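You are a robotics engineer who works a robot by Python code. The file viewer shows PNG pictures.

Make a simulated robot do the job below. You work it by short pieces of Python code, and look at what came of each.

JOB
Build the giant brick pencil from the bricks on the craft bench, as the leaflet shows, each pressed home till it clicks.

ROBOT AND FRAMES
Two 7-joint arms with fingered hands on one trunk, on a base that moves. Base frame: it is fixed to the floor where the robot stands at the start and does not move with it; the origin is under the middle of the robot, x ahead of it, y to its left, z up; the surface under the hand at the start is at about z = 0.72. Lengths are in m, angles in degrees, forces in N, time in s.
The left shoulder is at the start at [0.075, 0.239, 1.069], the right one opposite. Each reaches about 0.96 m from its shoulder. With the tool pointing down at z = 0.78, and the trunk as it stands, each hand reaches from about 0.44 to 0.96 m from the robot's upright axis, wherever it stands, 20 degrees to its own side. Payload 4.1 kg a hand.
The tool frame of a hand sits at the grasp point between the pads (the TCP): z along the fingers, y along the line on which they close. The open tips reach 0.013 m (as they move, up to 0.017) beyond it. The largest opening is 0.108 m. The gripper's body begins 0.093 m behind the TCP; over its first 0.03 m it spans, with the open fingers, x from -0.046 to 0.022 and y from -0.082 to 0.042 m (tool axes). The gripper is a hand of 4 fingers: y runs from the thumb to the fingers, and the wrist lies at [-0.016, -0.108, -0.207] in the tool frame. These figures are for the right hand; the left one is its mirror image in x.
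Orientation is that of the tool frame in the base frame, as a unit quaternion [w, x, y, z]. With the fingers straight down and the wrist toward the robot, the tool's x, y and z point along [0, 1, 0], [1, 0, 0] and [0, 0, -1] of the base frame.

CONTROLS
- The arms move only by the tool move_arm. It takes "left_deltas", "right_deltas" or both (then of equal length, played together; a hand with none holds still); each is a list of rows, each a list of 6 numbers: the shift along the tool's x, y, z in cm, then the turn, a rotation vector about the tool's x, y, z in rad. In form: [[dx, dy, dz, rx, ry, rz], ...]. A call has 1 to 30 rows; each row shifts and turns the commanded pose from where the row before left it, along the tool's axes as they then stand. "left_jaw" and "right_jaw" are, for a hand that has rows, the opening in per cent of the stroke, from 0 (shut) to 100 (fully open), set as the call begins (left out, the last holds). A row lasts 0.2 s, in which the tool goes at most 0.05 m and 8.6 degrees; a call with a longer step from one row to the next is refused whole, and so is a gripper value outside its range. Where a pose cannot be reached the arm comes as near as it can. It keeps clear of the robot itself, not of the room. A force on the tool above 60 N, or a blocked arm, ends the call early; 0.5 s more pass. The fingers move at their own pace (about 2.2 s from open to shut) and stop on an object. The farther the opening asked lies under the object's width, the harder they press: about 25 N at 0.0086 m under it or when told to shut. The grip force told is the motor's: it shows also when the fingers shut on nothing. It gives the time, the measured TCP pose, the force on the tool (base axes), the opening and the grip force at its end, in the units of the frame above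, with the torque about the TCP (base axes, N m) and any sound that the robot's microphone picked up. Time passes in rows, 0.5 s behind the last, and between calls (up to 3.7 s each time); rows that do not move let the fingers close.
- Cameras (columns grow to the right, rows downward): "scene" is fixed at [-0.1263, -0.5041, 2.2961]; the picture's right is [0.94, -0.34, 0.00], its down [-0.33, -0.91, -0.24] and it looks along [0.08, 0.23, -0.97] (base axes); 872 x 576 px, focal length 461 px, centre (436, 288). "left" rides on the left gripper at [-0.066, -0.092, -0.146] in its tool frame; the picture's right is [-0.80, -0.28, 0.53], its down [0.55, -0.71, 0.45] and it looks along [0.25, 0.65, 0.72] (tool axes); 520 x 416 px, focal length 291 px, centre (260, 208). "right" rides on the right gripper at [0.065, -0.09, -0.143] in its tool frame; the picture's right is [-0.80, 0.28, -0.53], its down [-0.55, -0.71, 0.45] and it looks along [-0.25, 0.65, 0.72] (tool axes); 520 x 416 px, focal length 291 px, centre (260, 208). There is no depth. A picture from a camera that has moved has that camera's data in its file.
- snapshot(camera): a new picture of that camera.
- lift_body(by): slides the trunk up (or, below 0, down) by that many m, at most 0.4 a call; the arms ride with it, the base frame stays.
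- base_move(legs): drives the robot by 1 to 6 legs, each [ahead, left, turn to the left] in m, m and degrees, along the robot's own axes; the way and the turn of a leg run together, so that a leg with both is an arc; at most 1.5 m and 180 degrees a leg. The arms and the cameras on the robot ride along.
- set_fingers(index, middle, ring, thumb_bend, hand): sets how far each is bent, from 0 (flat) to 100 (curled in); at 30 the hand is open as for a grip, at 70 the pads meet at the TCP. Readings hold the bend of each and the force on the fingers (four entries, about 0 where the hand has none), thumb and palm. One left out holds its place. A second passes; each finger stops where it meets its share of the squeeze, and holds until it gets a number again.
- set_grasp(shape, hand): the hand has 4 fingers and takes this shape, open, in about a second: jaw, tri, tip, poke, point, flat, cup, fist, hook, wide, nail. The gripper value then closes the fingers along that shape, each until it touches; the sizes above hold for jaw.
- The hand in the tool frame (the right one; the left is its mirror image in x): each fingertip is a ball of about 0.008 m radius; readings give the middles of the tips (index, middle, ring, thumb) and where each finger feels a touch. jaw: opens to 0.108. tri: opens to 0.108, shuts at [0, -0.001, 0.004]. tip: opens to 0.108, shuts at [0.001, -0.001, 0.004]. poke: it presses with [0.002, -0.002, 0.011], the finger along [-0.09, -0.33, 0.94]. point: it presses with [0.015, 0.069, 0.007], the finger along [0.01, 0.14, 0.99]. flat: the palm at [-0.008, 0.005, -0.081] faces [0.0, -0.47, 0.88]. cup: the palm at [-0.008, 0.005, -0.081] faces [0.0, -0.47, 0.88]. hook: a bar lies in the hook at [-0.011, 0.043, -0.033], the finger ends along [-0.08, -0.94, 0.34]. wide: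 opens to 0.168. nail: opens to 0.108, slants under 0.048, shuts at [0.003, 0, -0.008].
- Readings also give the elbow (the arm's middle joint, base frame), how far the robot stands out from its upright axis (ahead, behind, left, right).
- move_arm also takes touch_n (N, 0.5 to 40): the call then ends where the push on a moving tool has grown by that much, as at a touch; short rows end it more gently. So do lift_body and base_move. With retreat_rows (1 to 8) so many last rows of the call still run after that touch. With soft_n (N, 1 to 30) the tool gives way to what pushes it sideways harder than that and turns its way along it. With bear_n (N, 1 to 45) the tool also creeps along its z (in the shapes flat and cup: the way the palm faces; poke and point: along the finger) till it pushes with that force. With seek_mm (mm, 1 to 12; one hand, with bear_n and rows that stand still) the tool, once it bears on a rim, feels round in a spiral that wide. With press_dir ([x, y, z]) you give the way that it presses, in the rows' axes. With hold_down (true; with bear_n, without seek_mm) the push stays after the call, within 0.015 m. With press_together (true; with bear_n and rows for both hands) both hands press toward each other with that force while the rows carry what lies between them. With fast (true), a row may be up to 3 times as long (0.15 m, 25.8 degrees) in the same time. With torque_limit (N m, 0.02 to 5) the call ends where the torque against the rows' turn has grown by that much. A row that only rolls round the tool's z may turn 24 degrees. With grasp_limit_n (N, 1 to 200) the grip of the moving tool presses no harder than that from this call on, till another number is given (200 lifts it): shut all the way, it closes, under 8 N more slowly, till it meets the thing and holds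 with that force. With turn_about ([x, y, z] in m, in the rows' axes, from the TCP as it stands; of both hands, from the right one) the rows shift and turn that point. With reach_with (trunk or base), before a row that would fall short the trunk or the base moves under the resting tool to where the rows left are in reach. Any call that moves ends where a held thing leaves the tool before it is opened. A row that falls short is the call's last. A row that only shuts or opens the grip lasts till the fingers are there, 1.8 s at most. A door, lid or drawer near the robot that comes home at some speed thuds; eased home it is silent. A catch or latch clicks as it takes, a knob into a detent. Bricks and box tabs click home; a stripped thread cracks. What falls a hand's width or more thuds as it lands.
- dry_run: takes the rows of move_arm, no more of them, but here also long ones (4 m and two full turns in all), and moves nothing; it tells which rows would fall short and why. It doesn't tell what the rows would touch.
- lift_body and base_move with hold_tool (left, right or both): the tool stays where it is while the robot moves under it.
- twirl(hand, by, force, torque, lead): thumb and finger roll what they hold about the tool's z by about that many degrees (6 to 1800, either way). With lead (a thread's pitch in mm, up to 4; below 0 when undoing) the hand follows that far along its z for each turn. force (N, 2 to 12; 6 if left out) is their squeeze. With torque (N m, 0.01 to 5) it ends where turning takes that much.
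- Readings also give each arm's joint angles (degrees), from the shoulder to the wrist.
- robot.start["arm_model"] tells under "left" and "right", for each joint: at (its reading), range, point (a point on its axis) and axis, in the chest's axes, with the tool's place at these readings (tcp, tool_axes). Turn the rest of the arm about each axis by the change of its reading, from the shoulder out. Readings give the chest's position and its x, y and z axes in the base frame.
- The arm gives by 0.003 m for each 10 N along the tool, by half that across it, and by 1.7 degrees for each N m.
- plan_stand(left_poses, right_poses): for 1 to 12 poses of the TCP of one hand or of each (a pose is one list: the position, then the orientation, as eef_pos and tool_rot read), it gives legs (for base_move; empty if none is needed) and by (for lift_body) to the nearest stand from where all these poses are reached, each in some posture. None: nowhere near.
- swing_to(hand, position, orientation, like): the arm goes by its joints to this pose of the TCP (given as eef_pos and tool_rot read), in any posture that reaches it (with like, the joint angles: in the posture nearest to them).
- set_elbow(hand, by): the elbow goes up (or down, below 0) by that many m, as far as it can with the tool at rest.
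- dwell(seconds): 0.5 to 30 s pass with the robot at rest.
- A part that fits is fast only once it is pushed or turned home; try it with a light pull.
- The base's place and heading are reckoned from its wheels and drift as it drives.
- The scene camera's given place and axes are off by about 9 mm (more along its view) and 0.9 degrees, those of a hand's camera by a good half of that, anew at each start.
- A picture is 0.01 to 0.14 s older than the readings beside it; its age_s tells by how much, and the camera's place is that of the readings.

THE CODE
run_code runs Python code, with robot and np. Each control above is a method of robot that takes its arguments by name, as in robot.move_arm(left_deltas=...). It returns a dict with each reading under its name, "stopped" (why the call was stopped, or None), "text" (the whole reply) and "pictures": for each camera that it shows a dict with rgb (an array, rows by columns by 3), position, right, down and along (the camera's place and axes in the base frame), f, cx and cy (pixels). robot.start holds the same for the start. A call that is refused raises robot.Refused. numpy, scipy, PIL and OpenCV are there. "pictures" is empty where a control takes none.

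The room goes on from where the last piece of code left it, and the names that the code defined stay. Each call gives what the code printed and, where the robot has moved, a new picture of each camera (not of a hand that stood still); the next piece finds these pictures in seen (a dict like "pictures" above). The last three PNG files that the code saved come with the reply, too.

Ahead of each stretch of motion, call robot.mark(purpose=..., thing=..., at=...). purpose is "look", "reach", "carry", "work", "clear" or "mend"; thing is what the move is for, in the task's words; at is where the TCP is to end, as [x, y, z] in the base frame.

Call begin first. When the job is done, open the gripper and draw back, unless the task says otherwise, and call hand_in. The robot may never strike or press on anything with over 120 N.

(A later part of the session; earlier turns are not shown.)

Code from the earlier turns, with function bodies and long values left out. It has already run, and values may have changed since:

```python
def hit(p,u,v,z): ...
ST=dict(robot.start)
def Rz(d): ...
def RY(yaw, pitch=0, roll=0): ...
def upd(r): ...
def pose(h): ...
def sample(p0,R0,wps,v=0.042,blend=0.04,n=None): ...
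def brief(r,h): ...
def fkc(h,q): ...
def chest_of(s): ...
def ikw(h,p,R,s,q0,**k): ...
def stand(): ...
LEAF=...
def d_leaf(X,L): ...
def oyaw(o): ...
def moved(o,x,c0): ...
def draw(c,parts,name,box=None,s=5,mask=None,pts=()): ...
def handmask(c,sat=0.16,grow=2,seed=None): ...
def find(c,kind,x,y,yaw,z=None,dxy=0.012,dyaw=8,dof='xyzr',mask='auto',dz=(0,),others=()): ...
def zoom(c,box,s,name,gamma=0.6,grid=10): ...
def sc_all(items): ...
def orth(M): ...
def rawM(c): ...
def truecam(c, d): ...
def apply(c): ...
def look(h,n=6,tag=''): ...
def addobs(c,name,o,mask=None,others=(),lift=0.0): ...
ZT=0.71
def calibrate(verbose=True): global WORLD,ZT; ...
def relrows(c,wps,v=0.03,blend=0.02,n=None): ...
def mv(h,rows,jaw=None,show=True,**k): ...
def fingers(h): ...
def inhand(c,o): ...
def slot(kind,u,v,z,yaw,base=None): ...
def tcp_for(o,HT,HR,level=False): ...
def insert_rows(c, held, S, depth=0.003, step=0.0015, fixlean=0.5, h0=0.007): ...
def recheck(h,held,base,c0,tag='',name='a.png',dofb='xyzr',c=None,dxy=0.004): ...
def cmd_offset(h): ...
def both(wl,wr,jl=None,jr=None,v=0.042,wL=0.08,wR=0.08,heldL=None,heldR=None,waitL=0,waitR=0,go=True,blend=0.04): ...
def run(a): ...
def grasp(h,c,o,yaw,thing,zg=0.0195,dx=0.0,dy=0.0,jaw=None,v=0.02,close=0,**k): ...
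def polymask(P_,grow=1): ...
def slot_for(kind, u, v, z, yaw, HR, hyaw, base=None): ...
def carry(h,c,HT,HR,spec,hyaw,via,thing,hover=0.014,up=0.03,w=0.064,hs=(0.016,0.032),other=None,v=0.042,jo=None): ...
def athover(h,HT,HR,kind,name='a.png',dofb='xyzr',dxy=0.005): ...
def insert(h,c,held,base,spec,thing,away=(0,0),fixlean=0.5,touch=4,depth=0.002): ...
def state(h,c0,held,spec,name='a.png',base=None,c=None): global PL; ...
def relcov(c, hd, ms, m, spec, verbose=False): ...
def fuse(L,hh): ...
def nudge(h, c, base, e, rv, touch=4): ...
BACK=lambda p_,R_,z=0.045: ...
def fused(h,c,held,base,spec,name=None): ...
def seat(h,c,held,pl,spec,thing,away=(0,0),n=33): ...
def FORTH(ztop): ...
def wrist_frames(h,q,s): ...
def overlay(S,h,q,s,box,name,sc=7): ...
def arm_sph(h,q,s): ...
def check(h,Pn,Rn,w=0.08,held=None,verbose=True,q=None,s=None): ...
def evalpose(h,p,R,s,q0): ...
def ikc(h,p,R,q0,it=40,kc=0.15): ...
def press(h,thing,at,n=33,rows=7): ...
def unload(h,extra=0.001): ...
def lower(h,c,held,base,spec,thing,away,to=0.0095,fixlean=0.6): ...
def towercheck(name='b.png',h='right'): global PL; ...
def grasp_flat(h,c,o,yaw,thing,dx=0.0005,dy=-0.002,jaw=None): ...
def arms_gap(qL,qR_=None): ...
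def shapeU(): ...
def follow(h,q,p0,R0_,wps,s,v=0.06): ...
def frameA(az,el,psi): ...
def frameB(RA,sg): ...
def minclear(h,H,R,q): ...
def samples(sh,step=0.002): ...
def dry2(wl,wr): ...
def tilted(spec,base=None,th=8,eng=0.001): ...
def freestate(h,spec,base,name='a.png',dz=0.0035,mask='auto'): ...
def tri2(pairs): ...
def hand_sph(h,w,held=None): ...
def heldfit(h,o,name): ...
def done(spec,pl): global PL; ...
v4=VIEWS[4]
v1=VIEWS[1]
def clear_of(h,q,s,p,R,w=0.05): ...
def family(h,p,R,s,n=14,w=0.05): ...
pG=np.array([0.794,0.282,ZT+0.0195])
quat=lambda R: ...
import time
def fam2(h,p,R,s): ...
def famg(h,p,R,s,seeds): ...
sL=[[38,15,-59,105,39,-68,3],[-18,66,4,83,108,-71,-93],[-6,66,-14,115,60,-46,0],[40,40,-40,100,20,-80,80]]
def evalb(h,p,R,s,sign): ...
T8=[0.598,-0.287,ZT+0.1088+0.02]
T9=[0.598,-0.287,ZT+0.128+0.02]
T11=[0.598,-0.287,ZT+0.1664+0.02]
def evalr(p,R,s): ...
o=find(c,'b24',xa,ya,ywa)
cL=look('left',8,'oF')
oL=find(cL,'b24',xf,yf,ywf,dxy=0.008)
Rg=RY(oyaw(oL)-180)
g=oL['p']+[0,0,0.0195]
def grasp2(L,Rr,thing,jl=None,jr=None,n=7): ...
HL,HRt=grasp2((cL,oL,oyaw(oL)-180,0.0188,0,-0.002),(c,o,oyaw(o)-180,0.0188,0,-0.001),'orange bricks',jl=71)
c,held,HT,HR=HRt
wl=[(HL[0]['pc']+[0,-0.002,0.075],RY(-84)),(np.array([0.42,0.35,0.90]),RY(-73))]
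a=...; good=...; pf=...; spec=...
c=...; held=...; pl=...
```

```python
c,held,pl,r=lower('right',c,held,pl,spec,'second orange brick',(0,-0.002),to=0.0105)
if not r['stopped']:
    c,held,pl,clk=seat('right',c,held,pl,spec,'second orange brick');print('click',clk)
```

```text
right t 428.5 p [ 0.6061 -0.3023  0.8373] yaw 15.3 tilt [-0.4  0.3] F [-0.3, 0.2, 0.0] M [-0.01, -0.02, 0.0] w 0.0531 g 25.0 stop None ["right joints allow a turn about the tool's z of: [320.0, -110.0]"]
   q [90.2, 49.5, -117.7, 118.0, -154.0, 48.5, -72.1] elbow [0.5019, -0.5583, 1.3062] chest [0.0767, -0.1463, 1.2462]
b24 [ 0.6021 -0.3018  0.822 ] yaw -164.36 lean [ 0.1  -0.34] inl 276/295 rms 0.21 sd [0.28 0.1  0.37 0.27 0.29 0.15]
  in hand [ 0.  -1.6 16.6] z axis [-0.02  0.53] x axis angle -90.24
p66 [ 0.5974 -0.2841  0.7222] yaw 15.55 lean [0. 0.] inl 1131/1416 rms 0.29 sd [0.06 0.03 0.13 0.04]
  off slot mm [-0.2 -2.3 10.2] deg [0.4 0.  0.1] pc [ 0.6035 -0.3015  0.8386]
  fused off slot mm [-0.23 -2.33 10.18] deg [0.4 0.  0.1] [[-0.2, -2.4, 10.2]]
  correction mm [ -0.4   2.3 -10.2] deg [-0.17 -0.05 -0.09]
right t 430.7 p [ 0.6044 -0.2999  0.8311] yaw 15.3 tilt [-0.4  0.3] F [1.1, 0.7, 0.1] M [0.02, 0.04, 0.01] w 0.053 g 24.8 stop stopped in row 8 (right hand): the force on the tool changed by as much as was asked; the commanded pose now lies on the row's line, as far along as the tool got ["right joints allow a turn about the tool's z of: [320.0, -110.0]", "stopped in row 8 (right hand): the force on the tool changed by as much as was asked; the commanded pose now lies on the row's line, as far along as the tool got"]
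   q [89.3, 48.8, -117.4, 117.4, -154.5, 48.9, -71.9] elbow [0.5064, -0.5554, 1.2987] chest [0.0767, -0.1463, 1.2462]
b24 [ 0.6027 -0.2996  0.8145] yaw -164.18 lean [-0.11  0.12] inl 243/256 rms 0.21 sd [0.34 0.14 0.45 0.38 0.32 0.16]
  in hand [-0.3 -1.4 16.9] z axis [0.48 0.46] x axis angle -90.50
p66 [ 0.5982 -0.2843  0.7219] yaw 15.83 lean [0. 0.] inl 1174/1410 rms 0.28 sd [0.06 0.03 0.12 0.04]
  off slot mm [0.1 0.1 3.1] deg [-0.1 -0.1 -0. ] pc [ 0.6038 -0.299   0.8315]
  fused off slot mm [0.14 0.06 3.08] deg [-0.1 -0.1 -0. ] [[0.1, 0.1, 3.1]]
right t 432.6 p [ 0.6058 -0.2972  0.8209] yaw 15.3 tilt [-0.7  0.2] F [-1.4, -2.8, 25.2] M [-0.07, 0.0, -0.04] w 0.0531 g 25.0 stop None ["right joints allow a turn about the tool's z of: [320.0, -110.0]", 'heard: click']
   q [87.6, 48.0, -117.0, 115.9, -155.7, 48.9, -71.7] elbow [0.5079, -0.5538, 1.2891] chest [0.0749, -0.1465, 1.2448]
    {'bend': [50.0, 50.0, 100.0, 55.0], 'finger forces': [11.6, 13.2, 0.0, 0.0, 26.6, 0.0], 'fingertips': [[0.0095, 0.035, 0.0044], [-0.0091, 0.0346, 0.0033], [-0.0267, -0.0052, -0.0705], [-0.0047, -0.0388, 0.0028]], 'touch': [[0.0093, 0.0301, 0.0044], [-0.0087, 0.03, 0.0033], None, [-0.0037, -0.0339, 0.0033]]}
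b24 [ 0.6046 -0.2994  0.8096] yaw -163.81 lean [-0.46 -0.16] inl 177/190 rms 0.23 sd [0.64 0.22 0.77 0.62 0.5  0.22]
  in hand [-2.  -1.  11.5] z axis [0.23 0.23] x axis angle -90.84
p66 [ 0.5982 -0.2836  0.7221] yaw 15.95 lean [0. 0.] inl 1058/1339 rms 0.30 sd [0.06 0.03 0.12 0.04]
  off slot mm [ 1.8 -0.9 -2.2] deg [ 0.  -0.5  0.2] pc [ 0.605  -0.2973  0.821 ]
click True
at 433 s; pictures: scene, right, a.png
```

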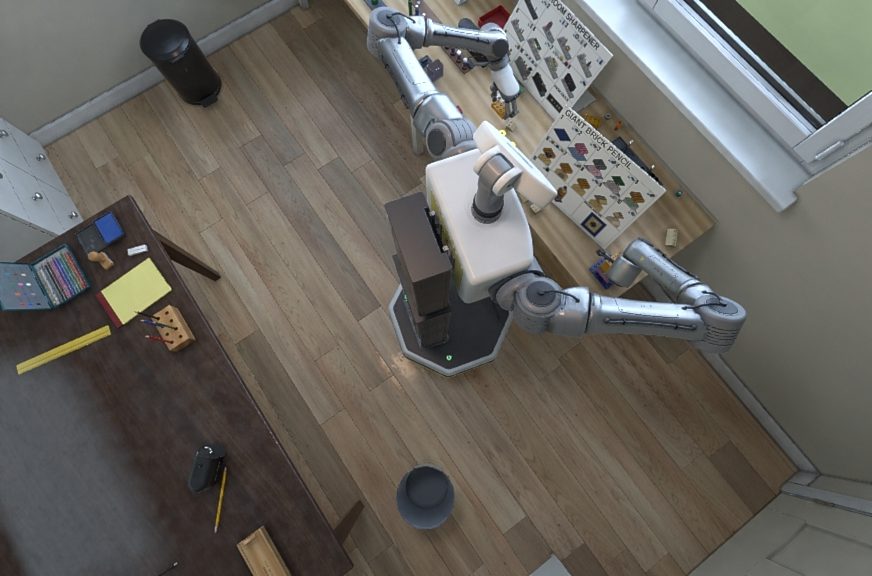

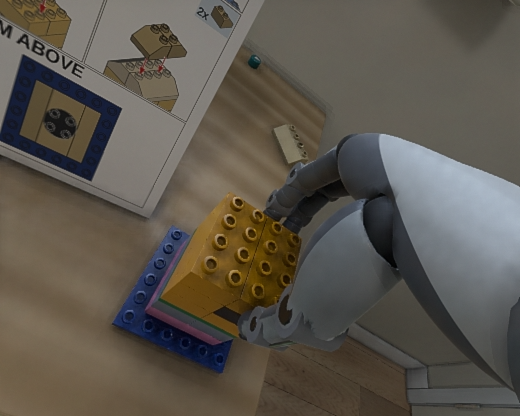

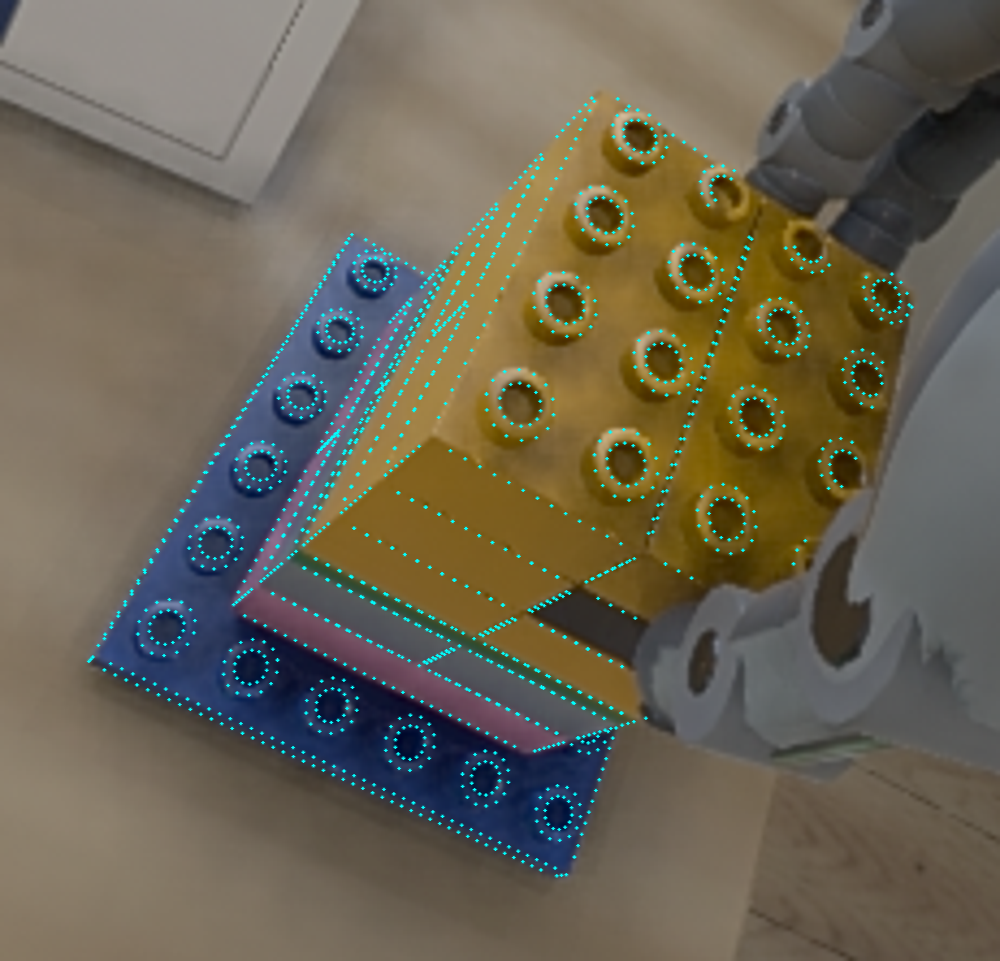

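```python
done(spec,pl)
sc=robot.snapshot(camera='scene')['pictures']['scene'];print({k:(np.round(sc[k],3) if k!='rgb' else None) for k in sc})
im=zoom(sc,(540,0,872,260),3,'a.png',gamma=0.9,grid=20)
zoom(v4,(150,0,450,230),3,'b.png',gamma=0.9,grid=20);zoom(v1,(0,0,300,230),3,'c.png',gamma=0.9,grid=20);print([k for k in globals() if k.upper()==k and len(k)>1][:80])
```

```text
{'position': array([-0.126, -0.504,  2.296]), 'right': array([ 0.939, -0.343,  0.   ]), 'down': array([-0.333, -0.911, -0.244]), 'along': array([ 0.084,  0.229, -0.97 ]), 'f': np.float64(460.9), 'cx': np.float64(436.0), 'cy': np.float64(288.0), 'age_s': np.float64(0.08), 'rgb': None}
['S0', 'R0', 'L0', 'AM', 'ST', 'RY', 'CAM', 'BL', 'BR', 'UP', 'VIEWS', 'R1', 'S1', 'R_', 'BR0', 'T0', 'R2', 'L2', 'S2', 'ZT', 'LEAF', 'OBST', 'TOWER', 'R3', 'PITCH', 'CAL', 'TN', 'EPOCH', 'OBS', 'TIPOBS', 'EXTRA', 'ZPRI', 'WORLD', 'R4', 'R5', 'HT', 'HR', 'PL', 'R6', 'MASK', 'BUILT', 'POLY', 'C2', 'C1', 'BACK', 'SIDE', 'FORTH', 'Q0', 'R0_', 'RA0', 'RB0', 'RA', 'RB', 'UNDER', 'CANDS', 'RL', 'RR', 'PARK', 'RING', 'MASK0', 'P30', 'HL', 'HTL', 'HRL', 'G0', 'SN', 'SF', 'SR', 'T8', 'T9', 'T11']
at 433 s; pictures: a.png, b.png, c.png
```

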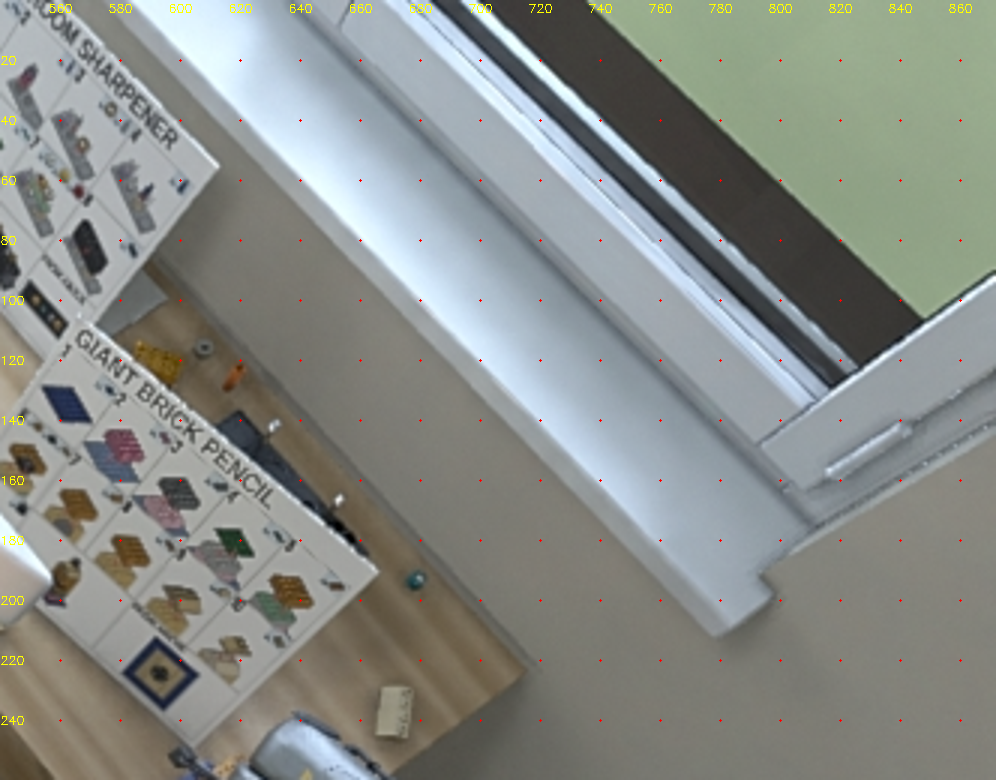

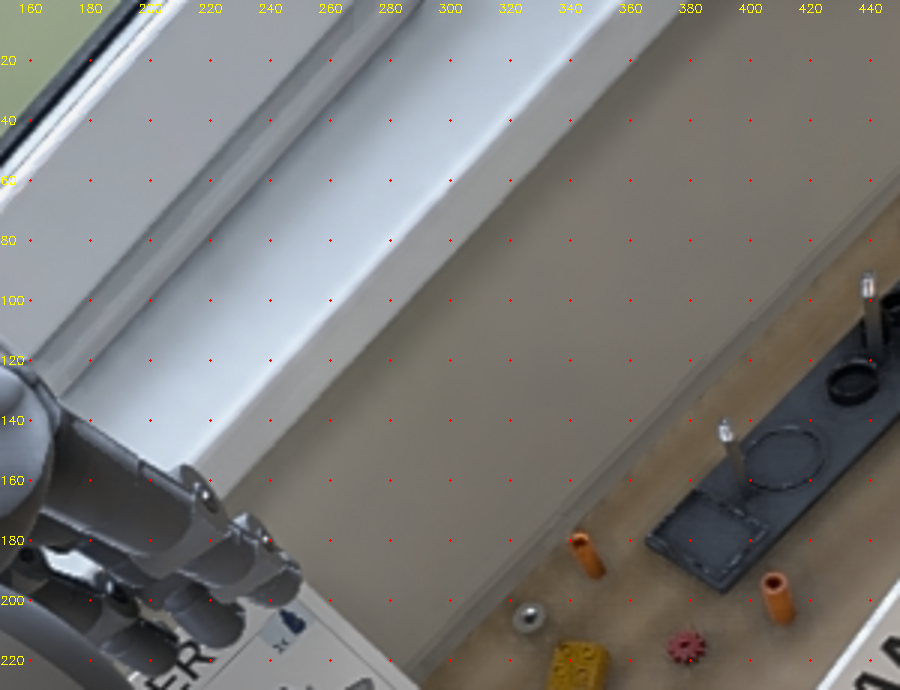

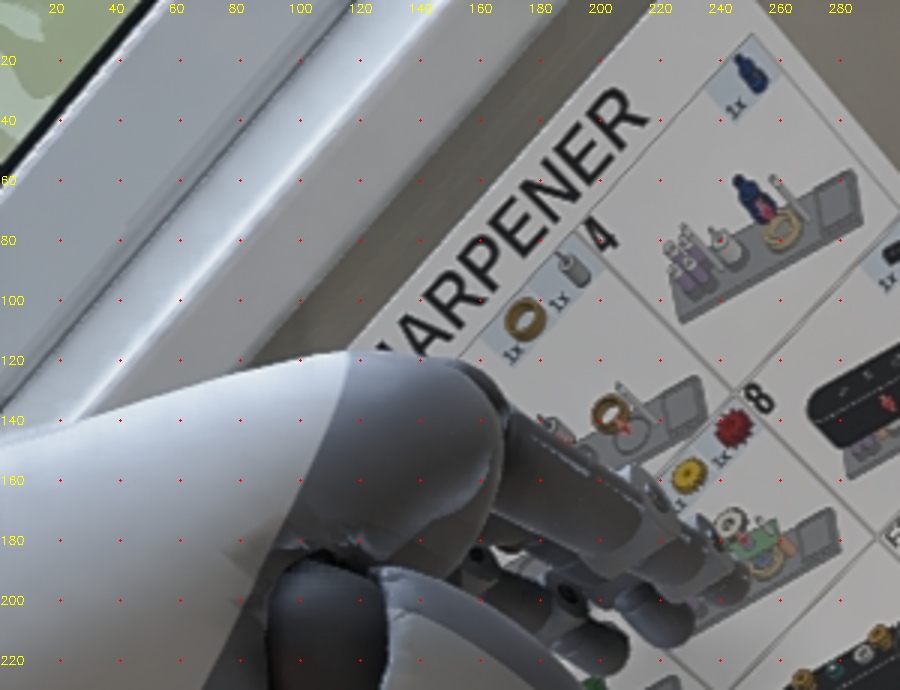

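```python
U_=np.array([0.959,0.284,0])
def ray(cc,u,v):
    d=cc['along']+cc['right']*(u-cc['cx'])/cc['f']+cc['down']*(v-cc['cy'])/cc['f'];return np.array([cc['position']@U_,cc['position'][2]]),np.array([d@U_,d[2]])
def cross2(L):
    A=np.zeros((2,2));b=np.zeros(2)
    for o_,d in L:
        d=d/np.linalg.norm(d);M=np.eye(2)-np.outer(d,d);A+=M;b+=M@o_
    return np.linalg.solve(A,b)
print('sill bottom front',cross2([ray(sc,700,134),ray(v4,300,82),ray(v1,140,55)]),cross2([ray(v4,300,82),ray(v1,140,55)]))
print('sill top front',cross2([ray(sc,700,125),ray(v4,300,59),ray(v1,100,54)]),cross2([ray(v4,300,59),ray(v1,100,54)]))
print('bench back edge u',hit(v4,380,132,ZT)@U_,hit(sc,680,186,ZT)@U_)
SR2=[[38,35,-60,50,-142,26,-142],[48,37,-83,50,-141,21,-122],[56,35,-101,50,-144,18,-102]]
for hd_ in (40,50,60):
  for by in (-0.15,-0.05,0.05):
    for bu in (0.08,0.14):
      for dz in (0,0.1):
        st=((bu-0.284*by)/0.959,by,hd_,0.175+dz);f=famg('right',pG,RY(47),st,SR2)
        f=[x for x in f if x[4][4]<-90]
        if len(f)==3:print(np.round(st,3),[(x[0],x[2],x[3],x[4][3],x[4][5]) for x in f])
```

```text
sill bottom front [0.89757078 1.00722046] [0.9077442  1.00366848]
sill top front [0.89362995 1.03605691] [0.90316754 1.03333325]
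Traceback (most recent call last):
  File "code163", line 11, in <module>
    print('bench back edge u',hit(v4,380,132,ZT)@U_,hit(sc,680,186,ZT)@U_)
                              ~~~^^^^^^^^^^^^^^^
  File "code2", line 16, in hit
    d=ray(p,u,v); return p['position']+d*(z-p['position'][2])/d[2]
                                       ~^^~~~~~~~~~~~~~~~~~~~
TypeError: can't multiply sequence by non-int of type 'numpy.float64'
at 433 s; pictures: none, as the robot has not moved
```

```python
def ray(p,u,v):
    d=p['along']+p['right']*(u-p['cx'])/p['f']+p['down']*(v-p['cy'])/p['f'];return d/np.linalg.norm(d)
print('bench back edge u',hit(v4,380,132,ZT)@U_,hit(sc,680,186,ZT)@U_,'sill end',hit(sc,779,212,1.005))
V_=np.array([-0.284,0.959,0])
LEAF['sill']=np.array([0.897*U_+1.2*V_+[0,0,1.004],0.897*U_-0.5*V_+[0,0,1.004],[0,0,0.033]])
LEAF['sillT']=np.array([0.897*U_+1.2*V_+[0,0,1.037],0.897*U_-0.5*V_+[0,0,1.037],0.15*U_])
LEAF['sillB']=np.array([0.897*U_+1.2*V_+[0,0,1.004],0.897*U_-0.5*V_+[0,0,1.004],0.15*U_])
SR2=[[38,35,-60,50,-142,26,-142],[48,37,-83,50,-141,21,-122],[56,35,-101,50,-144,18,-102]]
for hd_ in (40,50,60):
  for by in (-0.15,-0.05,0.05):
    for bu in (0.08,0.14):
      for dz in (0,0.1):
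        st=((bu-0.284*by)/0.959,by,hd_,0.175+dz);f=famg('right',pG,RY(47),st,SR2)
        f=[x for x in f if x[4][4]<-90]
        if len(f)==3:print(np.round(st,3),[(x[0],x[2],x[3],x[4][3],x[4][5]) for x in f])
```

```text
bench back edge u 0.9477655896373394 0.9376680307305408 sill end [ 1.0373264  -0.33137127  1.005     ]
[ 0.128 -0.15  40.     0.175] [(-2, 23, 1.03, 42, 41), (35, 31, 1.07, 40, 33), (33, 36, 1.1, 39, 25)]
[ 0.19  -0.15  40.     0.175] [(-16, 17, 1.02, 57, 50), (30, 29, 1.06, 56, 43), (31, 40, 1.1, 54, 35)]
[ 0.19  -0.15  40.     0.275] [(29, 17, 1.06, 33, 33), (32, 29, 1.09, 31, 28), (31, 27, 1.11, 29, 23)]
[ 0.098 -0.05  40.     0.175] [(1, 25, 1.03, 60, 42), (32, 39, 1.08, 58, 32), (30, 36, 1.13, 57, 21)]
[ 0.161 -0.05  40.     0.175] [(-13, 19, 1.02, 73, 50), (30, 26, 1.07, 72, 42), (34, 30, 1.11, 72, 35)]
[ 0.161 -0.05  40.     0.275] [(30, 17, 1.06, 55, 37), (30, 23, 1.1, 55, 31), (33, 27, 1.13, 54, 26)]
[ 0.069  0.05  40.     0.175] [(9, 22, 1.04, 69, 37), (32, 38, 1.1, 68, 27), (31, 34, 1.14, 68, 17)]
[ 0.069  0.05  40.     0.275] [(26, 13, 1.08, 49, 24), (34, 32, 1.12, 48, 14), (32, 27, 1.16, 49, 7)]
[ 0.131  0.05  40.     0.175] [(1, 24, 1.03, 82, 45), (30, 25, 1.08, 82, 38), (35, 23, 1.12, 82, 32)]
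[ 0.131  0.05  40.     0.275] [(34, 20, 1.07, 66, 34), (30, 20, 1.11, 66, 28), (36, 17, 1.14, 67, 25)]
[ 0.128 -0.15  50.     0.175] [(-1, 25, 1.03, 58, 45), (30, 36, 1.08, 56, 37), (31, 40, 1.12, 55, 27)]
[ 0.128 -0.15  50.     0.275] [(31, 24, 1.07, 34, 29), (34, 30, 1.1, 32, 23), (32, 28, 1.12, 30, 16)]
[ 0.19  -0.15  50.     0.175] [(-4, 16, 1.02, 70, 54), (31, 24, 1.07, 69, 47), (35, 31, 1.11, 68, 39)]
[ 0.19  -0.15  50.     0.275] [(31, 12, 1.06, 51, 40), (31, 21, 1.1, 50, 35), (35, 30, 1.13, 48, 29)]
[ 0.098 -0.05  50.     0.175] [(9, 27, 1.04, 71, 43), (30, 33, 1.09, 70, 34), (33, 34, 1.13, 70, 26)]
[ 0.098 -0.05  50.     0.275] [(36, 27, 1.08, 52, 30), (30, 33, 1.12, 52, 23), (34, 34, 1.15, 51, 17)]
[ 0.161 -0.05  50.     0.175] [(4, 18, 1.03, 83, 51), (31, 21, 1.08, 83, 45), (37, 22, 1.12, 82, 39)]
[ 0.161 -0.05  50.     0.275] [(31, 13, 1.06, 67, 40), (32, 15, 1.1, 67, 35), (38, 16, 1.13, 67, 31)]
[ 0.069  0.05  50.     0.175] [(29, 31, 1.06, 77, 36), (30, 33, 1.11, 78, 27), (34, 27, 1.14, 78, 22)]
[ 0.069  0.05  50.     0.275] [(37, 27, 1.09, 60, 24), (30, 30, 1.13, 61, 18), (36, 20, 1.15, 62, 16)]
[ 0.131  0.05  50.     0.175] [(23, 21, 1.05, 90, 44), (32, 20, 1.09, 91, 38), (38, 16, 1.13, 91, 34)]
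[ 0.131  0.05  50.     0.275] [(31, 16, 1.08, 75, 34), (32, 12, 1.12, 76, 31), (40, 8, 1.14, 77, 29)]
[ 0.128 -0.15  60.     0.175] [(10, 23, 1.04, 69, 47), (31, 30, 1.09, 68, 39), (35, 35, 1.13, 67, 31)]
[ 0.128 -0.15  60.     0.275] [(32, 22, 1.07, 50, 34), (30, 30, 1.11, 49, 27), (35, 35, 1.14, 48, 21)]
[ 0.19  -0.15  60.     0.175] [(14, 15, 1.02, 80, 55), (33, 21, 1.07, 79, 49), (39, 24, 1.11, 79, 42)]
[ 0.19  -0.15  60.     0.275] [(30, 10, 1.06, 64, 43), (33, 15, 1.1, 63, 39), (40, 18, 1.13, 62, 34)]
[ 0.098 -0.05  60.     0.175] [(29, 26, 1.06, 79, 42), (31, 27, 1.1, 79, 34), (37, 25, 1.14, 80, 29)]
[ 0.098 -0.05  60.     0.275] [(32, 22, 1.09, 63, 31), (31, 22, 1.12, 63, 26), (39, 19, 1.15, 64, 23)]
[ 0.161 -0.05  60.     0.175] [(30, 17, 1.04, 91, 51), (34, 18, 1.09, 91, 45), (41, 16, 1.12, 91, 41)]
[ 0.161 -0.05  60.     0.275] [(30, 10, 1.07, 76, 41), (34, 10, 1.11, 76, 37), (41, 8, 1.14, 76, 35)]
[ 0.069  0.05  60.     0.175] [(31, 31, 1.08, 84, 32), (31, 26, 1.12, 85, 26), (39, 18, 1.15, 86, 24)]
[ 0.069  0.05  60.     0.275] [(32, 26, 1.11, 68, 23), (32, 18, 1.14, 70, 20), (41, 8, 1.16, 72, 19)]
[ 0.131  0.05  60.     0.175] [(30, 19, 1.07, 96, 42), (35, 15, 1.11, 98, 37), (41, 10, 1.14, 99, 35)]
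[ 0.131  0.05  60.     0.275] [(30, 11, 1.09, 82, 34), (36, 6, 1.13, 83, 32), (42, 0, 1.15, 85, 31)]
at 433 s; pictures: none, as the robot has not moved
```

```python
def marg(h,p,R,s,seeds):
    best=-99
    for qq in seeds:
        q,e,m,pts=ikw(h,np.array(p),R,s,np.radians(qq),it=25)
        if e<0.002 and ((h=='right' and q[4]<-1.3) or (h=='left' and q[5]<0.1)):best=max(best,round(m))
    return best
sRt=[[64,58,-80,120,-142,63,-105]];sRs=[[80,40,-110,65,-130,10,-130]];sRa=[[79,-4,-109,72,-100,93,-4]]
TK=[('right',T8,RY(15),sRt),('right',[T9[0],T9[1],T9[2]+0.04],RY(15,0,-10),sRt),('right',(0.429,0.092,ZT+0.014),RY(-80),sRa),('left',T8,RY(-75),sL[:1]),('left',T11,RY(-75),sL[:1]),('left',(0.45,0.022,ZT+0.017),RY(-75),[[8,45,-46,127,56,-64,-34]]),('left',(0.494,0.3655,ZT+0.017),RY(36.6),[[-7,37,-13,110,8,-65,47]]),('left',(0.49,0.11,0.92),RY(-75),[[18,79,-29,132,101,-60,-45]])]
t0=time.time();out=[]
for hd_ in (5,15,25,32):
  for bx in (0.07,0.11,0.15):
    for by in (-0.15,-0.22,-0.29):
      for tz in (0.175,0.235):
        st=(bx,by,hd_,tz);ms_=[marg(h,p_,R_,st,sd) for h,p_,R_,sd in TK]
        s4=max(marg('right',(0.866,-0.2485,ZT+0.014),RY(56.5,0,-10),(bx,by,hd_,t_),sRs) for t_ in (tz,));s4l=marg('right',(0.866,-0.2485,ZT+0.014),RY(56.5,0,-10),(bx,by,hd_,0.12),sRs)
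        out.append((min(ms_[:2]+ms_[3:]+[s4]),st,ms_,s4,s4l))
print(time.time()-t0)
for o_ in sorted(out,key=lambda o:-o[0])[:14]:print(o_)
```

```text
10.713981628417969
(11, (0.15, -0.29, 15, 0.175), [11, 11, -99, 27, 22, 18, 42, 14], 23, 21)
(8, (0.11, -0.22, 15, 0.175), [11, 8, -99, 35, 35, 20, 38, 12], 10, 7)
(8, (0.11, -0.29, 25, 0.175), [9, 8, -99, 34, 35, 29, 52, 26], 22, 18)
(8, (0.07, -0.29, 32, 0.175), [10, 8, -99, 24, 26, 41, 54, 39], 15, 10)
(7, (0.07, -0.15, 15, 0.235), [7, 13, 1, 23, 25, 33, 47, 18], 7, 4)
(7, (0.07, -0.22, 25, 0.175), [10, 7, 6, 24, 25, 32, 50, 26], 11, 7)
(7, (0.07, -0.29, 25, 0.235), [7, 17, -99, 29, 31, 44, 55, 37], 7, 3)
(6, (0.07, -0.15, 15, 0.175), [14, 10, 6, 25, 27, 24, 37, 14], 6, 4)
(6, (0.07, -0.29, 25, 0.175), [14, 13, -99, 31, 33, 35, 57, 33], 6, 3)
(5, (0.11, -0.15, 5, 0.235), [7, 13, -99, 34, 35, 23, 38, 6], 5, 3)
(5, (0.11, -0.29, 15, 0.175), [14, 16, -99, 34, 29, 23, 46, 20], 5, 3)
(5, (0.15, -0.29, 15, 0.235), [5, 16, -99, 33, 27, 27, 52, 18], 20, 21)
(4, (0.15, -0.22, 5, 0.235), [4, 14, -99, 32, 25, 20, 41, 6], 8, 8)
(4, (0.07, -0.22, 15, 0.235), [7, 16, -99, 32, 33, 34, 53, 23], 4, 1)
at 433 s; pictures: none, as the robot has not moved
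```

```python
for st in [(0.15,-0.29,15,0.175),(0.11,-0.29,20,0.175),(0.12,-0.31,20,0.175),(0.11,-0.29,25,0.175),(0.13,-0.33,18,0.175),(0.10,-0.33,24,0.175)]:
    print(st,[marg(h,p_,R_,st,sd) for h,p_,R_,sd in TK],'s4b',marg('right',(0.866,-0.2485,ZT+0.014),RY(56.5,0,-10),st,sRs),'T9 left',evalb('left',[T9[0],T9[1],T9[2]+0.02],RY(15),st,-1),'s4a',evalb('left',(0.429,0.092,ZT+0.014),RY(-80),st,-1)[0])
# path behind the leaflets
stC=(0.128,-0.15,60,0.275)
def chain(h,wps,s,q0,w=0.05,held=None,kc=0.0):
    Pn,Rn=sample(np.array(wps[0][0]),wps[0][1],wps[1:],0.02,0.03);q=np.radians(q0);q=ikw(h,np.array(wps[0][0]),wps[0][1],s,q,it=40,kc=kc)[0];worst={};mm=999
    for i,(p,R) in enumerate(zip(Pn,Rn)):
        q,e,m,pts=ikw(h,p,R,s,q,it=10,kc=kc);mm=min(mm,m if e<0.002 else -1)
        A=arm_sph(h,q,s);S=hand_sph(h,w,held);X=S[:,:3]@R.T+p
        for part,Y,rad in (('a',A[:,:3],A[:,3]),('h',X,S[:,3])):
            for k,L in LEAF.items():
                d=(d_leaf(Y,L)-rad);
                if d.min()<worst.get(part+k,(9,))[0]:worst[part+k]=(round(d.min()*1e3),round(p[2],2),int(d.argmin())) if False else (d.min(),round(p[2],2),int(d.argmin()))
    return round(mm),{k:(round(v[0]*1e3),)+v[1:] for k,v in worst.items() if v[0]<0.055},np.degrees(q).round(0)
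for top in ([0.72,0.25,1.05],[0.735,0.24,1.05],[0.75,0.23,1.05]):
  for mid in ([0.745,0.255,0.90],[0.765,0.26,0.88]):
    wps=[(top,RY(47)),(mid,RY(47)),([0.790,0.278,0.79],RY(47)),(pG,RY(47))]
    for q0 in (SR2[0],SR2[2]):print(top,mid,chain('right',wps,stC,q0))
```

```text
(0.15, -0.29, 15, 0.175) [11, 11, -99, 27, 22, 18, 42, 14] s4b 23 T9 left (8, 266, 98, [14, -14, -58, 110, -30, -107, 49]) s4a 24
(0.11, -0.29, 20, 0.175) [13, 12, -99, 38, 33, 26, 49, 23] s4b 12 T9 left (9, 266, 98, [24, -14, -59, 102, -20, -105, 55]) s4a 31
(0.12, -0.31, 20, 0.175) [14, 13, -99, 35, 30, 26, 51, 24] s4b 14 T9 left (9, 269, 98, [21, -12, -58, 106, -21, -106, 52]) s4a 32
(0.11, -0.29, 25, 0.175) [9, 8, -99, 34, 35, 29, 52, 26] s4b 22 T9 left (12, 193, 98, [60, 2, -84, 108, 21, -103, 99]) s4a 34
(0.13, -0.33, 18, 0.175) [15, 17, -99, 30, 25, 25, 51, 24] s4b 12 T9 left (9, 271, 98, [18, -10, -56, 110, -23, -106, 49]) s4a 32
(0.1, -0.33, 24, 0.175) [15, 15, -99, 39, 36, 33, 59, 32] s4b 10 T9 left (13, 206, 98, [58, 8, -82, 111, 20, -102, 96]) s4a 39
[0.72, 0.25, 1.05] [0.745, 0.255, 0.9] (19, {'apencil': (39, np.float64(0.82), 0), 'apencilB': (39, np.float64(0.82), 0), 'asill': (32, np.float64(0.76), 2), 'asillT': (35, np.float64(0.78), 2), 'asillB': (32, np.float64(0.76), 2), 'hpencil': (32, np.float64(0.85), 21), 'hsharp': (25, np.float64(0.84), 3), 'hsharpB': (42, np.float64(0.74), 3), 'hpencilB': (31, np.float64(0.85), 21), 'hsill': (53, np.float64(0.89), 10), 'hsillB': (53, np.float64(0.89), 10)}, array([  39.,   40.,  -52.,   50., -143.,   34., -136.]))
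[0.72, 0.25, 1.05] [0.745, 0.255, 0.9] (27, {'apencil': (39, np.float64(0.82), 0), 'apencilB': (38, np.float64(0.82), 0), 'asill': (33, np.float64(0.74), 2), 'asillT': (38, np.float64(0.76), 2), 'asillB': (33, np.float64(0.74), 2), 'hpencil': (32, np.float64(0.85), 21), 'hsharp': (25, np.float64(0.84), 3), 'hsharpB': (42, np.float64(0.74), 3), 'hpencilB': (31, np.float64(0.85), 21), 'hsill': (53, np.float64(0.89), 10), 'hsillB': (53, np.float64(0.89), 10)}, array([  58.,   41.,  -99.,   48., -130.,   22., -107.]))
[0.72, 0.25, 1.05] [0.765, 0.26, 0.88] (20, {'apencil': (41, np.float64(0.8), 0), 'apencilB': (41, np.float64(0.8), 0), 'asill': (32, np.float64(0.76), 2), 'asillT': (35, np.float64(0.78), 2), 'asillB': (32, np.float64(0.76), 2), 'hpencil': (38, np.float64(0.84), 21), 'hsharp': (27, np.float64(0.82), 4), 'hsharpB': (42, np.float64(0.74), 3), 'hpencilB': (38, np.float64(0.84), 21), 'hsill': (41, np.float64(0.89), 10), 'hsillT': (49, np.float64(0.93), 10), 'hsillB': (41, np.float64(0.89), 10)}, array([  39.,   40.,  -52.,   50., -143.,   34., -136.]))
[0.72, 0.25, 1.05] [0.765, 0.26, 0.88] (28, {'apencil': (41, np.float64(0.8), 0), 'apencilB': (40, np.float64(0.8), 0), 'asill': (33, np.float64(0.74), 2), 'asillT': (38, np.float64(0.76), 2), 'asillB': (33, np.float64(0.74), 2), 'hpencil': (38, np.float64(0.84), 21), 'hsharp': (27, np.float64(0.82), 4), 'hsharpB': (42, np.float64(0.74), 3), 'hpencilB': (38, np.float64(0.84), 21), 'hsill': (41, np.float64(0.89), 10), 'hsillT': (49, np.float64(0.93), 10), 'hsillB': (41, np.float64(0.89), 10)}, array([  58.,   42.,  -99.,   48., -130.,   22., -107.]))
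[0.735, 0.24, 1.05] [0.745, 0.255, 0.9] (19, {'apencil': (39, np.float64(0.82), 0), 'apencilB': (39, np.float64(0.82), 0), 'asill': (31, np.float64(0.76), 2), 'asillT': (35, np.float64(0.78), 2), 'asillB': (31, np.float64(0.76), 2), 'hpencil': (32, np.float64(0.85), 21), 'hsharp': (25, np.float64(0.84), 3), 'hsharpB': (42, np.float64(0.74), 3), 'hpencilB': (31, np.float64(0.85), 21), 'hsill': (52, np.float64(0.89), 10), 'hsillB': (52, np.float64(0.89), 10)}, array([  39.,   40.,  -52.,   50., -143.,   34., -136.]))
[0.735, 0.24, 1.05] [0.745, 0.255, 0.9] (27, {'apencil': (39, np.float64(0.82), 0), 'apencilB': (38, np.float64(0.82), 0), 'asill': (33, np.float64(0.74), 2), 'asillT': (39, np.float64(0.76), 2), 'asillB': (33, np.float64(0.74), 2), 'hpencil': (32, np.float64(0.85), 21), 'hsharp': (25, np.float64(0.84), 3), 'hsharpB': (42, np.float64(0.74), 3), 'hpencilB': (31, np.float64(0.85), 21), 'hsill': (52, np.float64(0.89), 10), 'hsillB': (52, np.float64(0.89), 10)}, array([  58.,   41., -100.,   48., -130.,   22., -107.]))
[0.735, 0.24, 1.05] [0.765, 0.26, 0.88] (20, {'apencil': (41, np.float64(0.8), 0), 'apencilB': (41, np.float64(0.8), 0), 'asill': (32, np.float64(0.76), 2), 'asillT': (35, np.float64(0.78), 2), 'asillB': (32, np.float64(0.76), 2), 'hpencil': (38, np.float64(0.84), 21), 'hsharp': (27, np.float64(0.82), 4), 'hsharpB': (42, np.float64(0.74), 3), 'hpencilB': (38, np.float64(0.84), 21), 'hsill': (39, np.float64(0.91), 10), 'hsillT': (45, np.float64(0.93), 10), 'hsillB': (39, np.float64(0.91), 10)}, array([  39.,   40.,  -52.,   50., -143.,   34., -136.]))
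[0.735, 0.24, 1.05] [0.765, 0.26, 0.88] (28, {'apencil': (41, np.float64(0.8), 0), 'apencilB': (40, np.float64(0.8), 0), 'asill': (33, np.float64(0.74), 2), 'asillT': (38, np.float64(0.76), 2), 'asillB': (33, np.float64(0.74), 2), 'hpencil': (38, np.float64(0.84), 21), 'hsharp': (27, np.float64(0.82), 4), 'hsharpB': (42, np.float64(0.74), 3), 'hpencilB': (38, np.float64(0.84), 21), 'hsill': (39, np.float64(0.91), 10), 'hsillT': (45, np.float64(0.93), 10), 'hsillB': (39, np.float64(0.91), 10)}, array([  58.,   41.,  -99.,   48., -130.,   22., -107.]))
[0.75, 0.23, 1.05] [0.745, 0.255, 0.9] (20, {'apencil': (39, np.float64(0.82), 0), 'apencilB': (39, np.float64(0.82), 0), 'asill': (31, np.float64(0.76), 2), 'asillT': (35, np.float64(0.78), 2), 'asillB': (31, np.float64(0.76), 2), 'hpencil': (32, np.float64(0.85), 21), 'hsharp': (25, np.float64(0.84), 3), 'hsharpB': (42, np.float64(0.74), 3), 'hpencilB': (31, np.float64(0.85), 21), 'hsill': (52, np.float64(0.91), 10), 'hsillT': (54, np.float64(0.95), 10), 'hsillB': (52, np.float64(0.91), 10)}, array([  39.,   40.,  -53.,   50., -143.,   34., -135.]))
[0.75, 0.23, 1.05] [0.745, 0.255, 0.9] (27, {'apencil': (39, np.float64(0.82), 0), 'apencilB': (38, np.float64(0.82), 0), 'asill': (33, np.float64(0.74), 2), 'asillT': (39, np.float64(0.76), 2), 'asillB': (33, np.float64(0.74), 2), 'hpencil': (32, np.float64(0.85), 21), 'hsharp': (25, np.float64(0.84), 3), 'hsharpB': (42, np.float64(0.74), 3), 'hpencilB': (31, np.float64(0.85), 21), 'hsill': (52, np.float64(0.91), 10), 'hsillT': (54, np.float64(0.95), 10), 'hsillB': (52, np.float64(0.91), 10)}, array([  58.,   41., -100.,   48., -129.,   22., -106.]))
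[0.75, 0.23, 1.05] [0.765, 0.26, 0.88] (20, {'apencil': (41, np.float64(0.8), 0), 'apencilB': (41, np.float64(0.8), 0), 'asill': (31, np.float64(0.76), 2), 'asillT': (35, np.float64(0.78), 2), 'asillB': (31, np.float64(0.76), 2), 'hpencil': (38, np.float64(0.84), 21), 'hsharp': (27, np.float64(0.82), 4), 'hsharpB': (42, np.float64(0.74), 3), 'hpencilB': (38, np.float64(0.84), 21), 'hsill': (37, np.float64(0.91), 10), 'hsillT': (42, np.float64(0.95), 10), 'hsillB': (37, np.float64(0.91), 10)}, array([  39.,   40.,  -52.,   50., -143.,   34., -136.]))
[0.75, 0.23, 1.05] [0.765, 0.26, 0.88] (28, {'apencil': (41, np.float64(0.8), 0), 'apencilB': (40, np.float64(0.74), 0), 'asill': (33, np.float64(0.74), 2), 'asillT': (39, np.float64(0.76), 2), 'asillB': (33, np.float64(0.74), 2), 'hpencil': (38, np.float64(0.84), 21), 'hsharp': (27, np.float64(0.82), 4), 'hsharpB': (42, np.float64(0.74), 3), 'hpencilB': (38, np.float64(0.84), 21), 'hsill': (37, np.float64(0.91), 10), 'hsillT': (42, np.float64(0.95), 10), 'hsillB': (37, np.float64(0.91), 10)}, array([  58.,   41., -100.,   48., -129.,   22., -107.]))
at 433 s; pictures: none, as the robot has not moved
```

```python
r=unload('right');p_,R_=pose('right');bx,by,bh=ST['robot x, y, heading']
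rel=Rz(-60)@np.array([0.72-0.128,0.24+0.15,0]);pT=np.array([bx,by,1.06])+Rz(bh)@rel;print(pT)
a,good=both(None,[(p_+[0,0,0.07],R_),(pT,RY(-13+bh))],jr=70,waitR=2,blend=0.03,v=0.045);print(good)
if good:
    robot.mark(purpose='clear',thing='second orange brick',at=list(pT));r=run(a)
    q=np.radians(ST['right_joint angles']);qL=np.radians(ST['left_joint angles'])
    for k in np.linspace(0,1,9):
        st=(bx+k*0.055,by-0.015*k,bh+60*k,stand()[3]);out=[]
        for h,qq in (('right',q),('left',qL)):
            c_,C=chest_of(st);t,R,pts,ax=fkc(h,qq);out.append(clear_of(h,qq,st,C@t+c_,C@R,0.078))
        print(round(60*k),out)
```

```text
unload 0.0117
right t 433.5 p [ 0.6061 -0.299   0.8214] yaw 15.3 tilt [-0.4  0.2] F [-0.2, 1.2, 1.9] M [0.02, -0.13, 0.01] w 0.0524 g 25.1 stop None ["right joints allow a turn about the tool's z of: [320.0, -110.0]"]
   q [87.9, 48.4, -116.9, 116.6, -155.4, 49.1, -71.9] elbow [0.5062, -0.5552, 1.2919] chest [0.0773, -0.1472, 1.2455]
[ 0.70689447 -0.46659266  1.06      ]
right rows 10 margin (12, 0) q [  98.   78. -100.  105. -110.   57. -110.] {'hand-tower': (0.004, 0, 13)}
rows 12 dry: every row is in reach
True
right t 437.4 p [ 0.7062 -0.4654  1.0605] yaw -12.8 tilt [0.1 0.2] F [-0.7, -0.4, 0.0] M [-0.01, 0.01, 0.01] w 0.0758 g 0.0 stop None ["right joints allow a turn about the tool's z of: [320.0, -30.0]"]
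   q [114.9, 73.8, -124.2, 104.4, -106.1, 45.0, -105.2] elbow [0.3831, -0.6446, 1.4456] chest [0.0774, -0.1465, 1.2456]
0 [((406, 'pencil', 0), (322, 'pencil', 0)), ((260, 'pencil', 2), (118, 'pencil', 6))]
8 [((347, 'pencil', 0), (238, 'pencil', 0)), ((323, 'pencil', 2), (185, 'pencil', 6))]
15 [((297, 'pencil', 0), (163, 'pencil', 0)), ((388, 'pencil', 2), (251, 'pencil', 6))]
22 [((260, 'pencil', 0), (96, 'pencil', 13)), ((453, 'pencil', 2), (313, 'pencil', 6))]
30 [((242, 'pencil', 0), (66, 'pencilB', 13)), ((517, 'pencil', 2), (373, 'pencil', 6))]
38 [((236, 'pencil', 0), (76, 'pencilB', 13)), ((577, 'pencil', 2), (430, 'pencil', 5))]
45 [((234, 'pencil', 0), (66, 'sill', 5)), ((633, 'pencil', 2), (483, 'pencil', 0))]
52 [((234, 'pencilB', 0), (69, 'sill', 5)), ((686, 'pencil', 2), (531, 'pencil', 0))]
60 [((234, 'pencilB', 0), (85, 'sill', 5)), ((734, 'pencil', 2), (579, 'pencil', 0))]
at 437 s; pictures: scene, right
```

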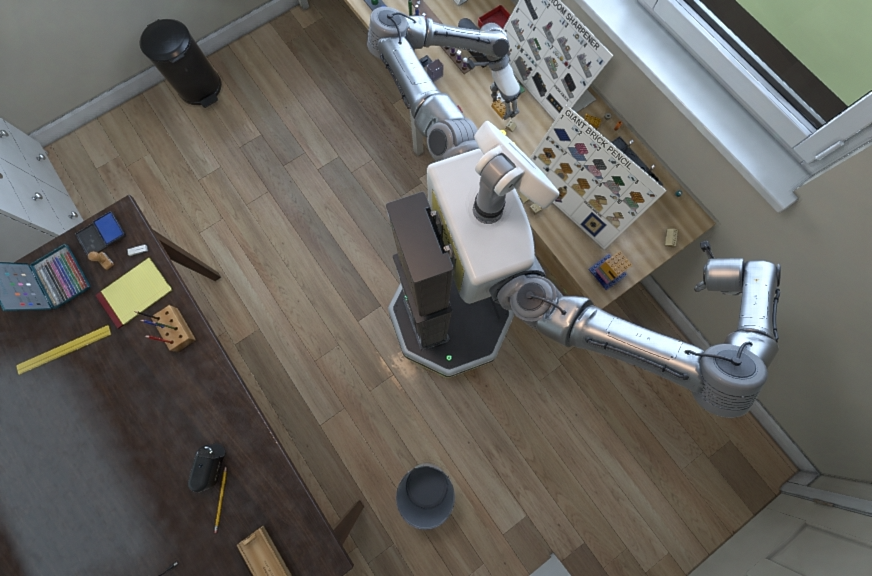

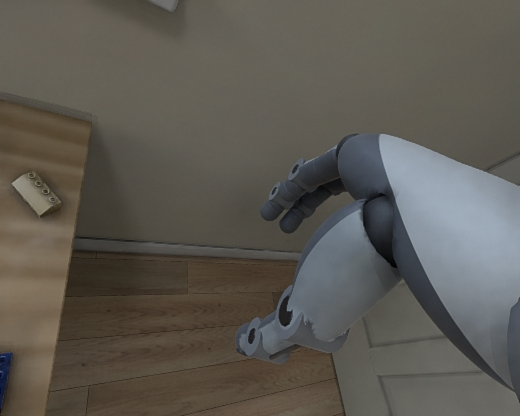

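```python
robot.mark(purpose='reach',thing='orange brick behind the leaflet',at=[0.72,0.24,1.06])
r=upd(robot.base_move(legs=[[0.05,-0.029,60]]));brief(r,'right');brief(r,'left');print(r['robot x, y, heading']);fingers('left')
c=look('right',8,'oG top');o=find(c,'b24',0.794,0.282,-42.8,dxy=0.03,dyaw=8)
pts=[(LEAF['pencil'][0]+LEAF['pencil'][2],0.003),(LEAF['sharp'][1]+LEAF['sharp'][2],0.003),(LEAF['sharp'][1],0.003),(LEAF['pencilB'][0],0.003),(LEAF['sharpB'][1],0.003)]+[(0.897*U_+v*V_+[0,0,z],0.002) for v in (0.0,0.05,0.1,0.15,0.2) for z in (1.004,1.037)]
draw(c,[o],'a.png',box=(0,0,520,416),s=2,pts=pts)
```

```text
right t 441.1 p [0.7194 0.2421 1.0615] yaw 47.2 tilt [0.1 0.1] F [0.5, 0.2, -1.1] M [-0.02, -0.01, 0.03] w 0.0758 g 0.1 stop None []
   q [114.9, 73.8, -124.2, 104.4, -106.1, 45.0, -105.3] elbow [0.7147, -0.1269, 1.4446] chest [0.1299, -0.145, 1.2453]
left t 441.1 p [-0.1284  0.3987  0.9002] yaw -12.7 tilt [0.3 0.2] F [-0.4, 0.3, -1.0] M [0.05, -0.02, 0.01] w 0.0509 g 25.1 stop None []
   q [-34.3, 84.8, 15.9, 118.8, 115.5, -58.0, -69.2] elbow [-0.4046, 0.166, 1.2286] chest [0.1299, -0.145, 1.2453]
[0.1291, -0.1477, 60.2]
    {'bend': [50.0, 50.0, 100.0, 55.0], 'finger forces': [12.8, 11.0, 0.0, 0.0, 23.7, 0.0], 'fingertips': [[-0.0102, 0.0339, 0.0048], [0.0098, 0.034, 0.0041], [0.0267, -0.0042, -0.0713], [0.0046, -0.0385, 0.0023]], 'touch': [[-0.0101, 0.029, 0.0041], [0.0101, 0.0305, 0.0037], None, [0.0035, -0.0341, 0.0035]]}
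b24 [0.7926 0.2798 0.7171] yaw -43.67 lean [0. 0.] inl 312/358 rms 0.29 sd [0.74 0.23 1.79 0.28]
at 441 s; pictures: scene, right, left, a.png
```

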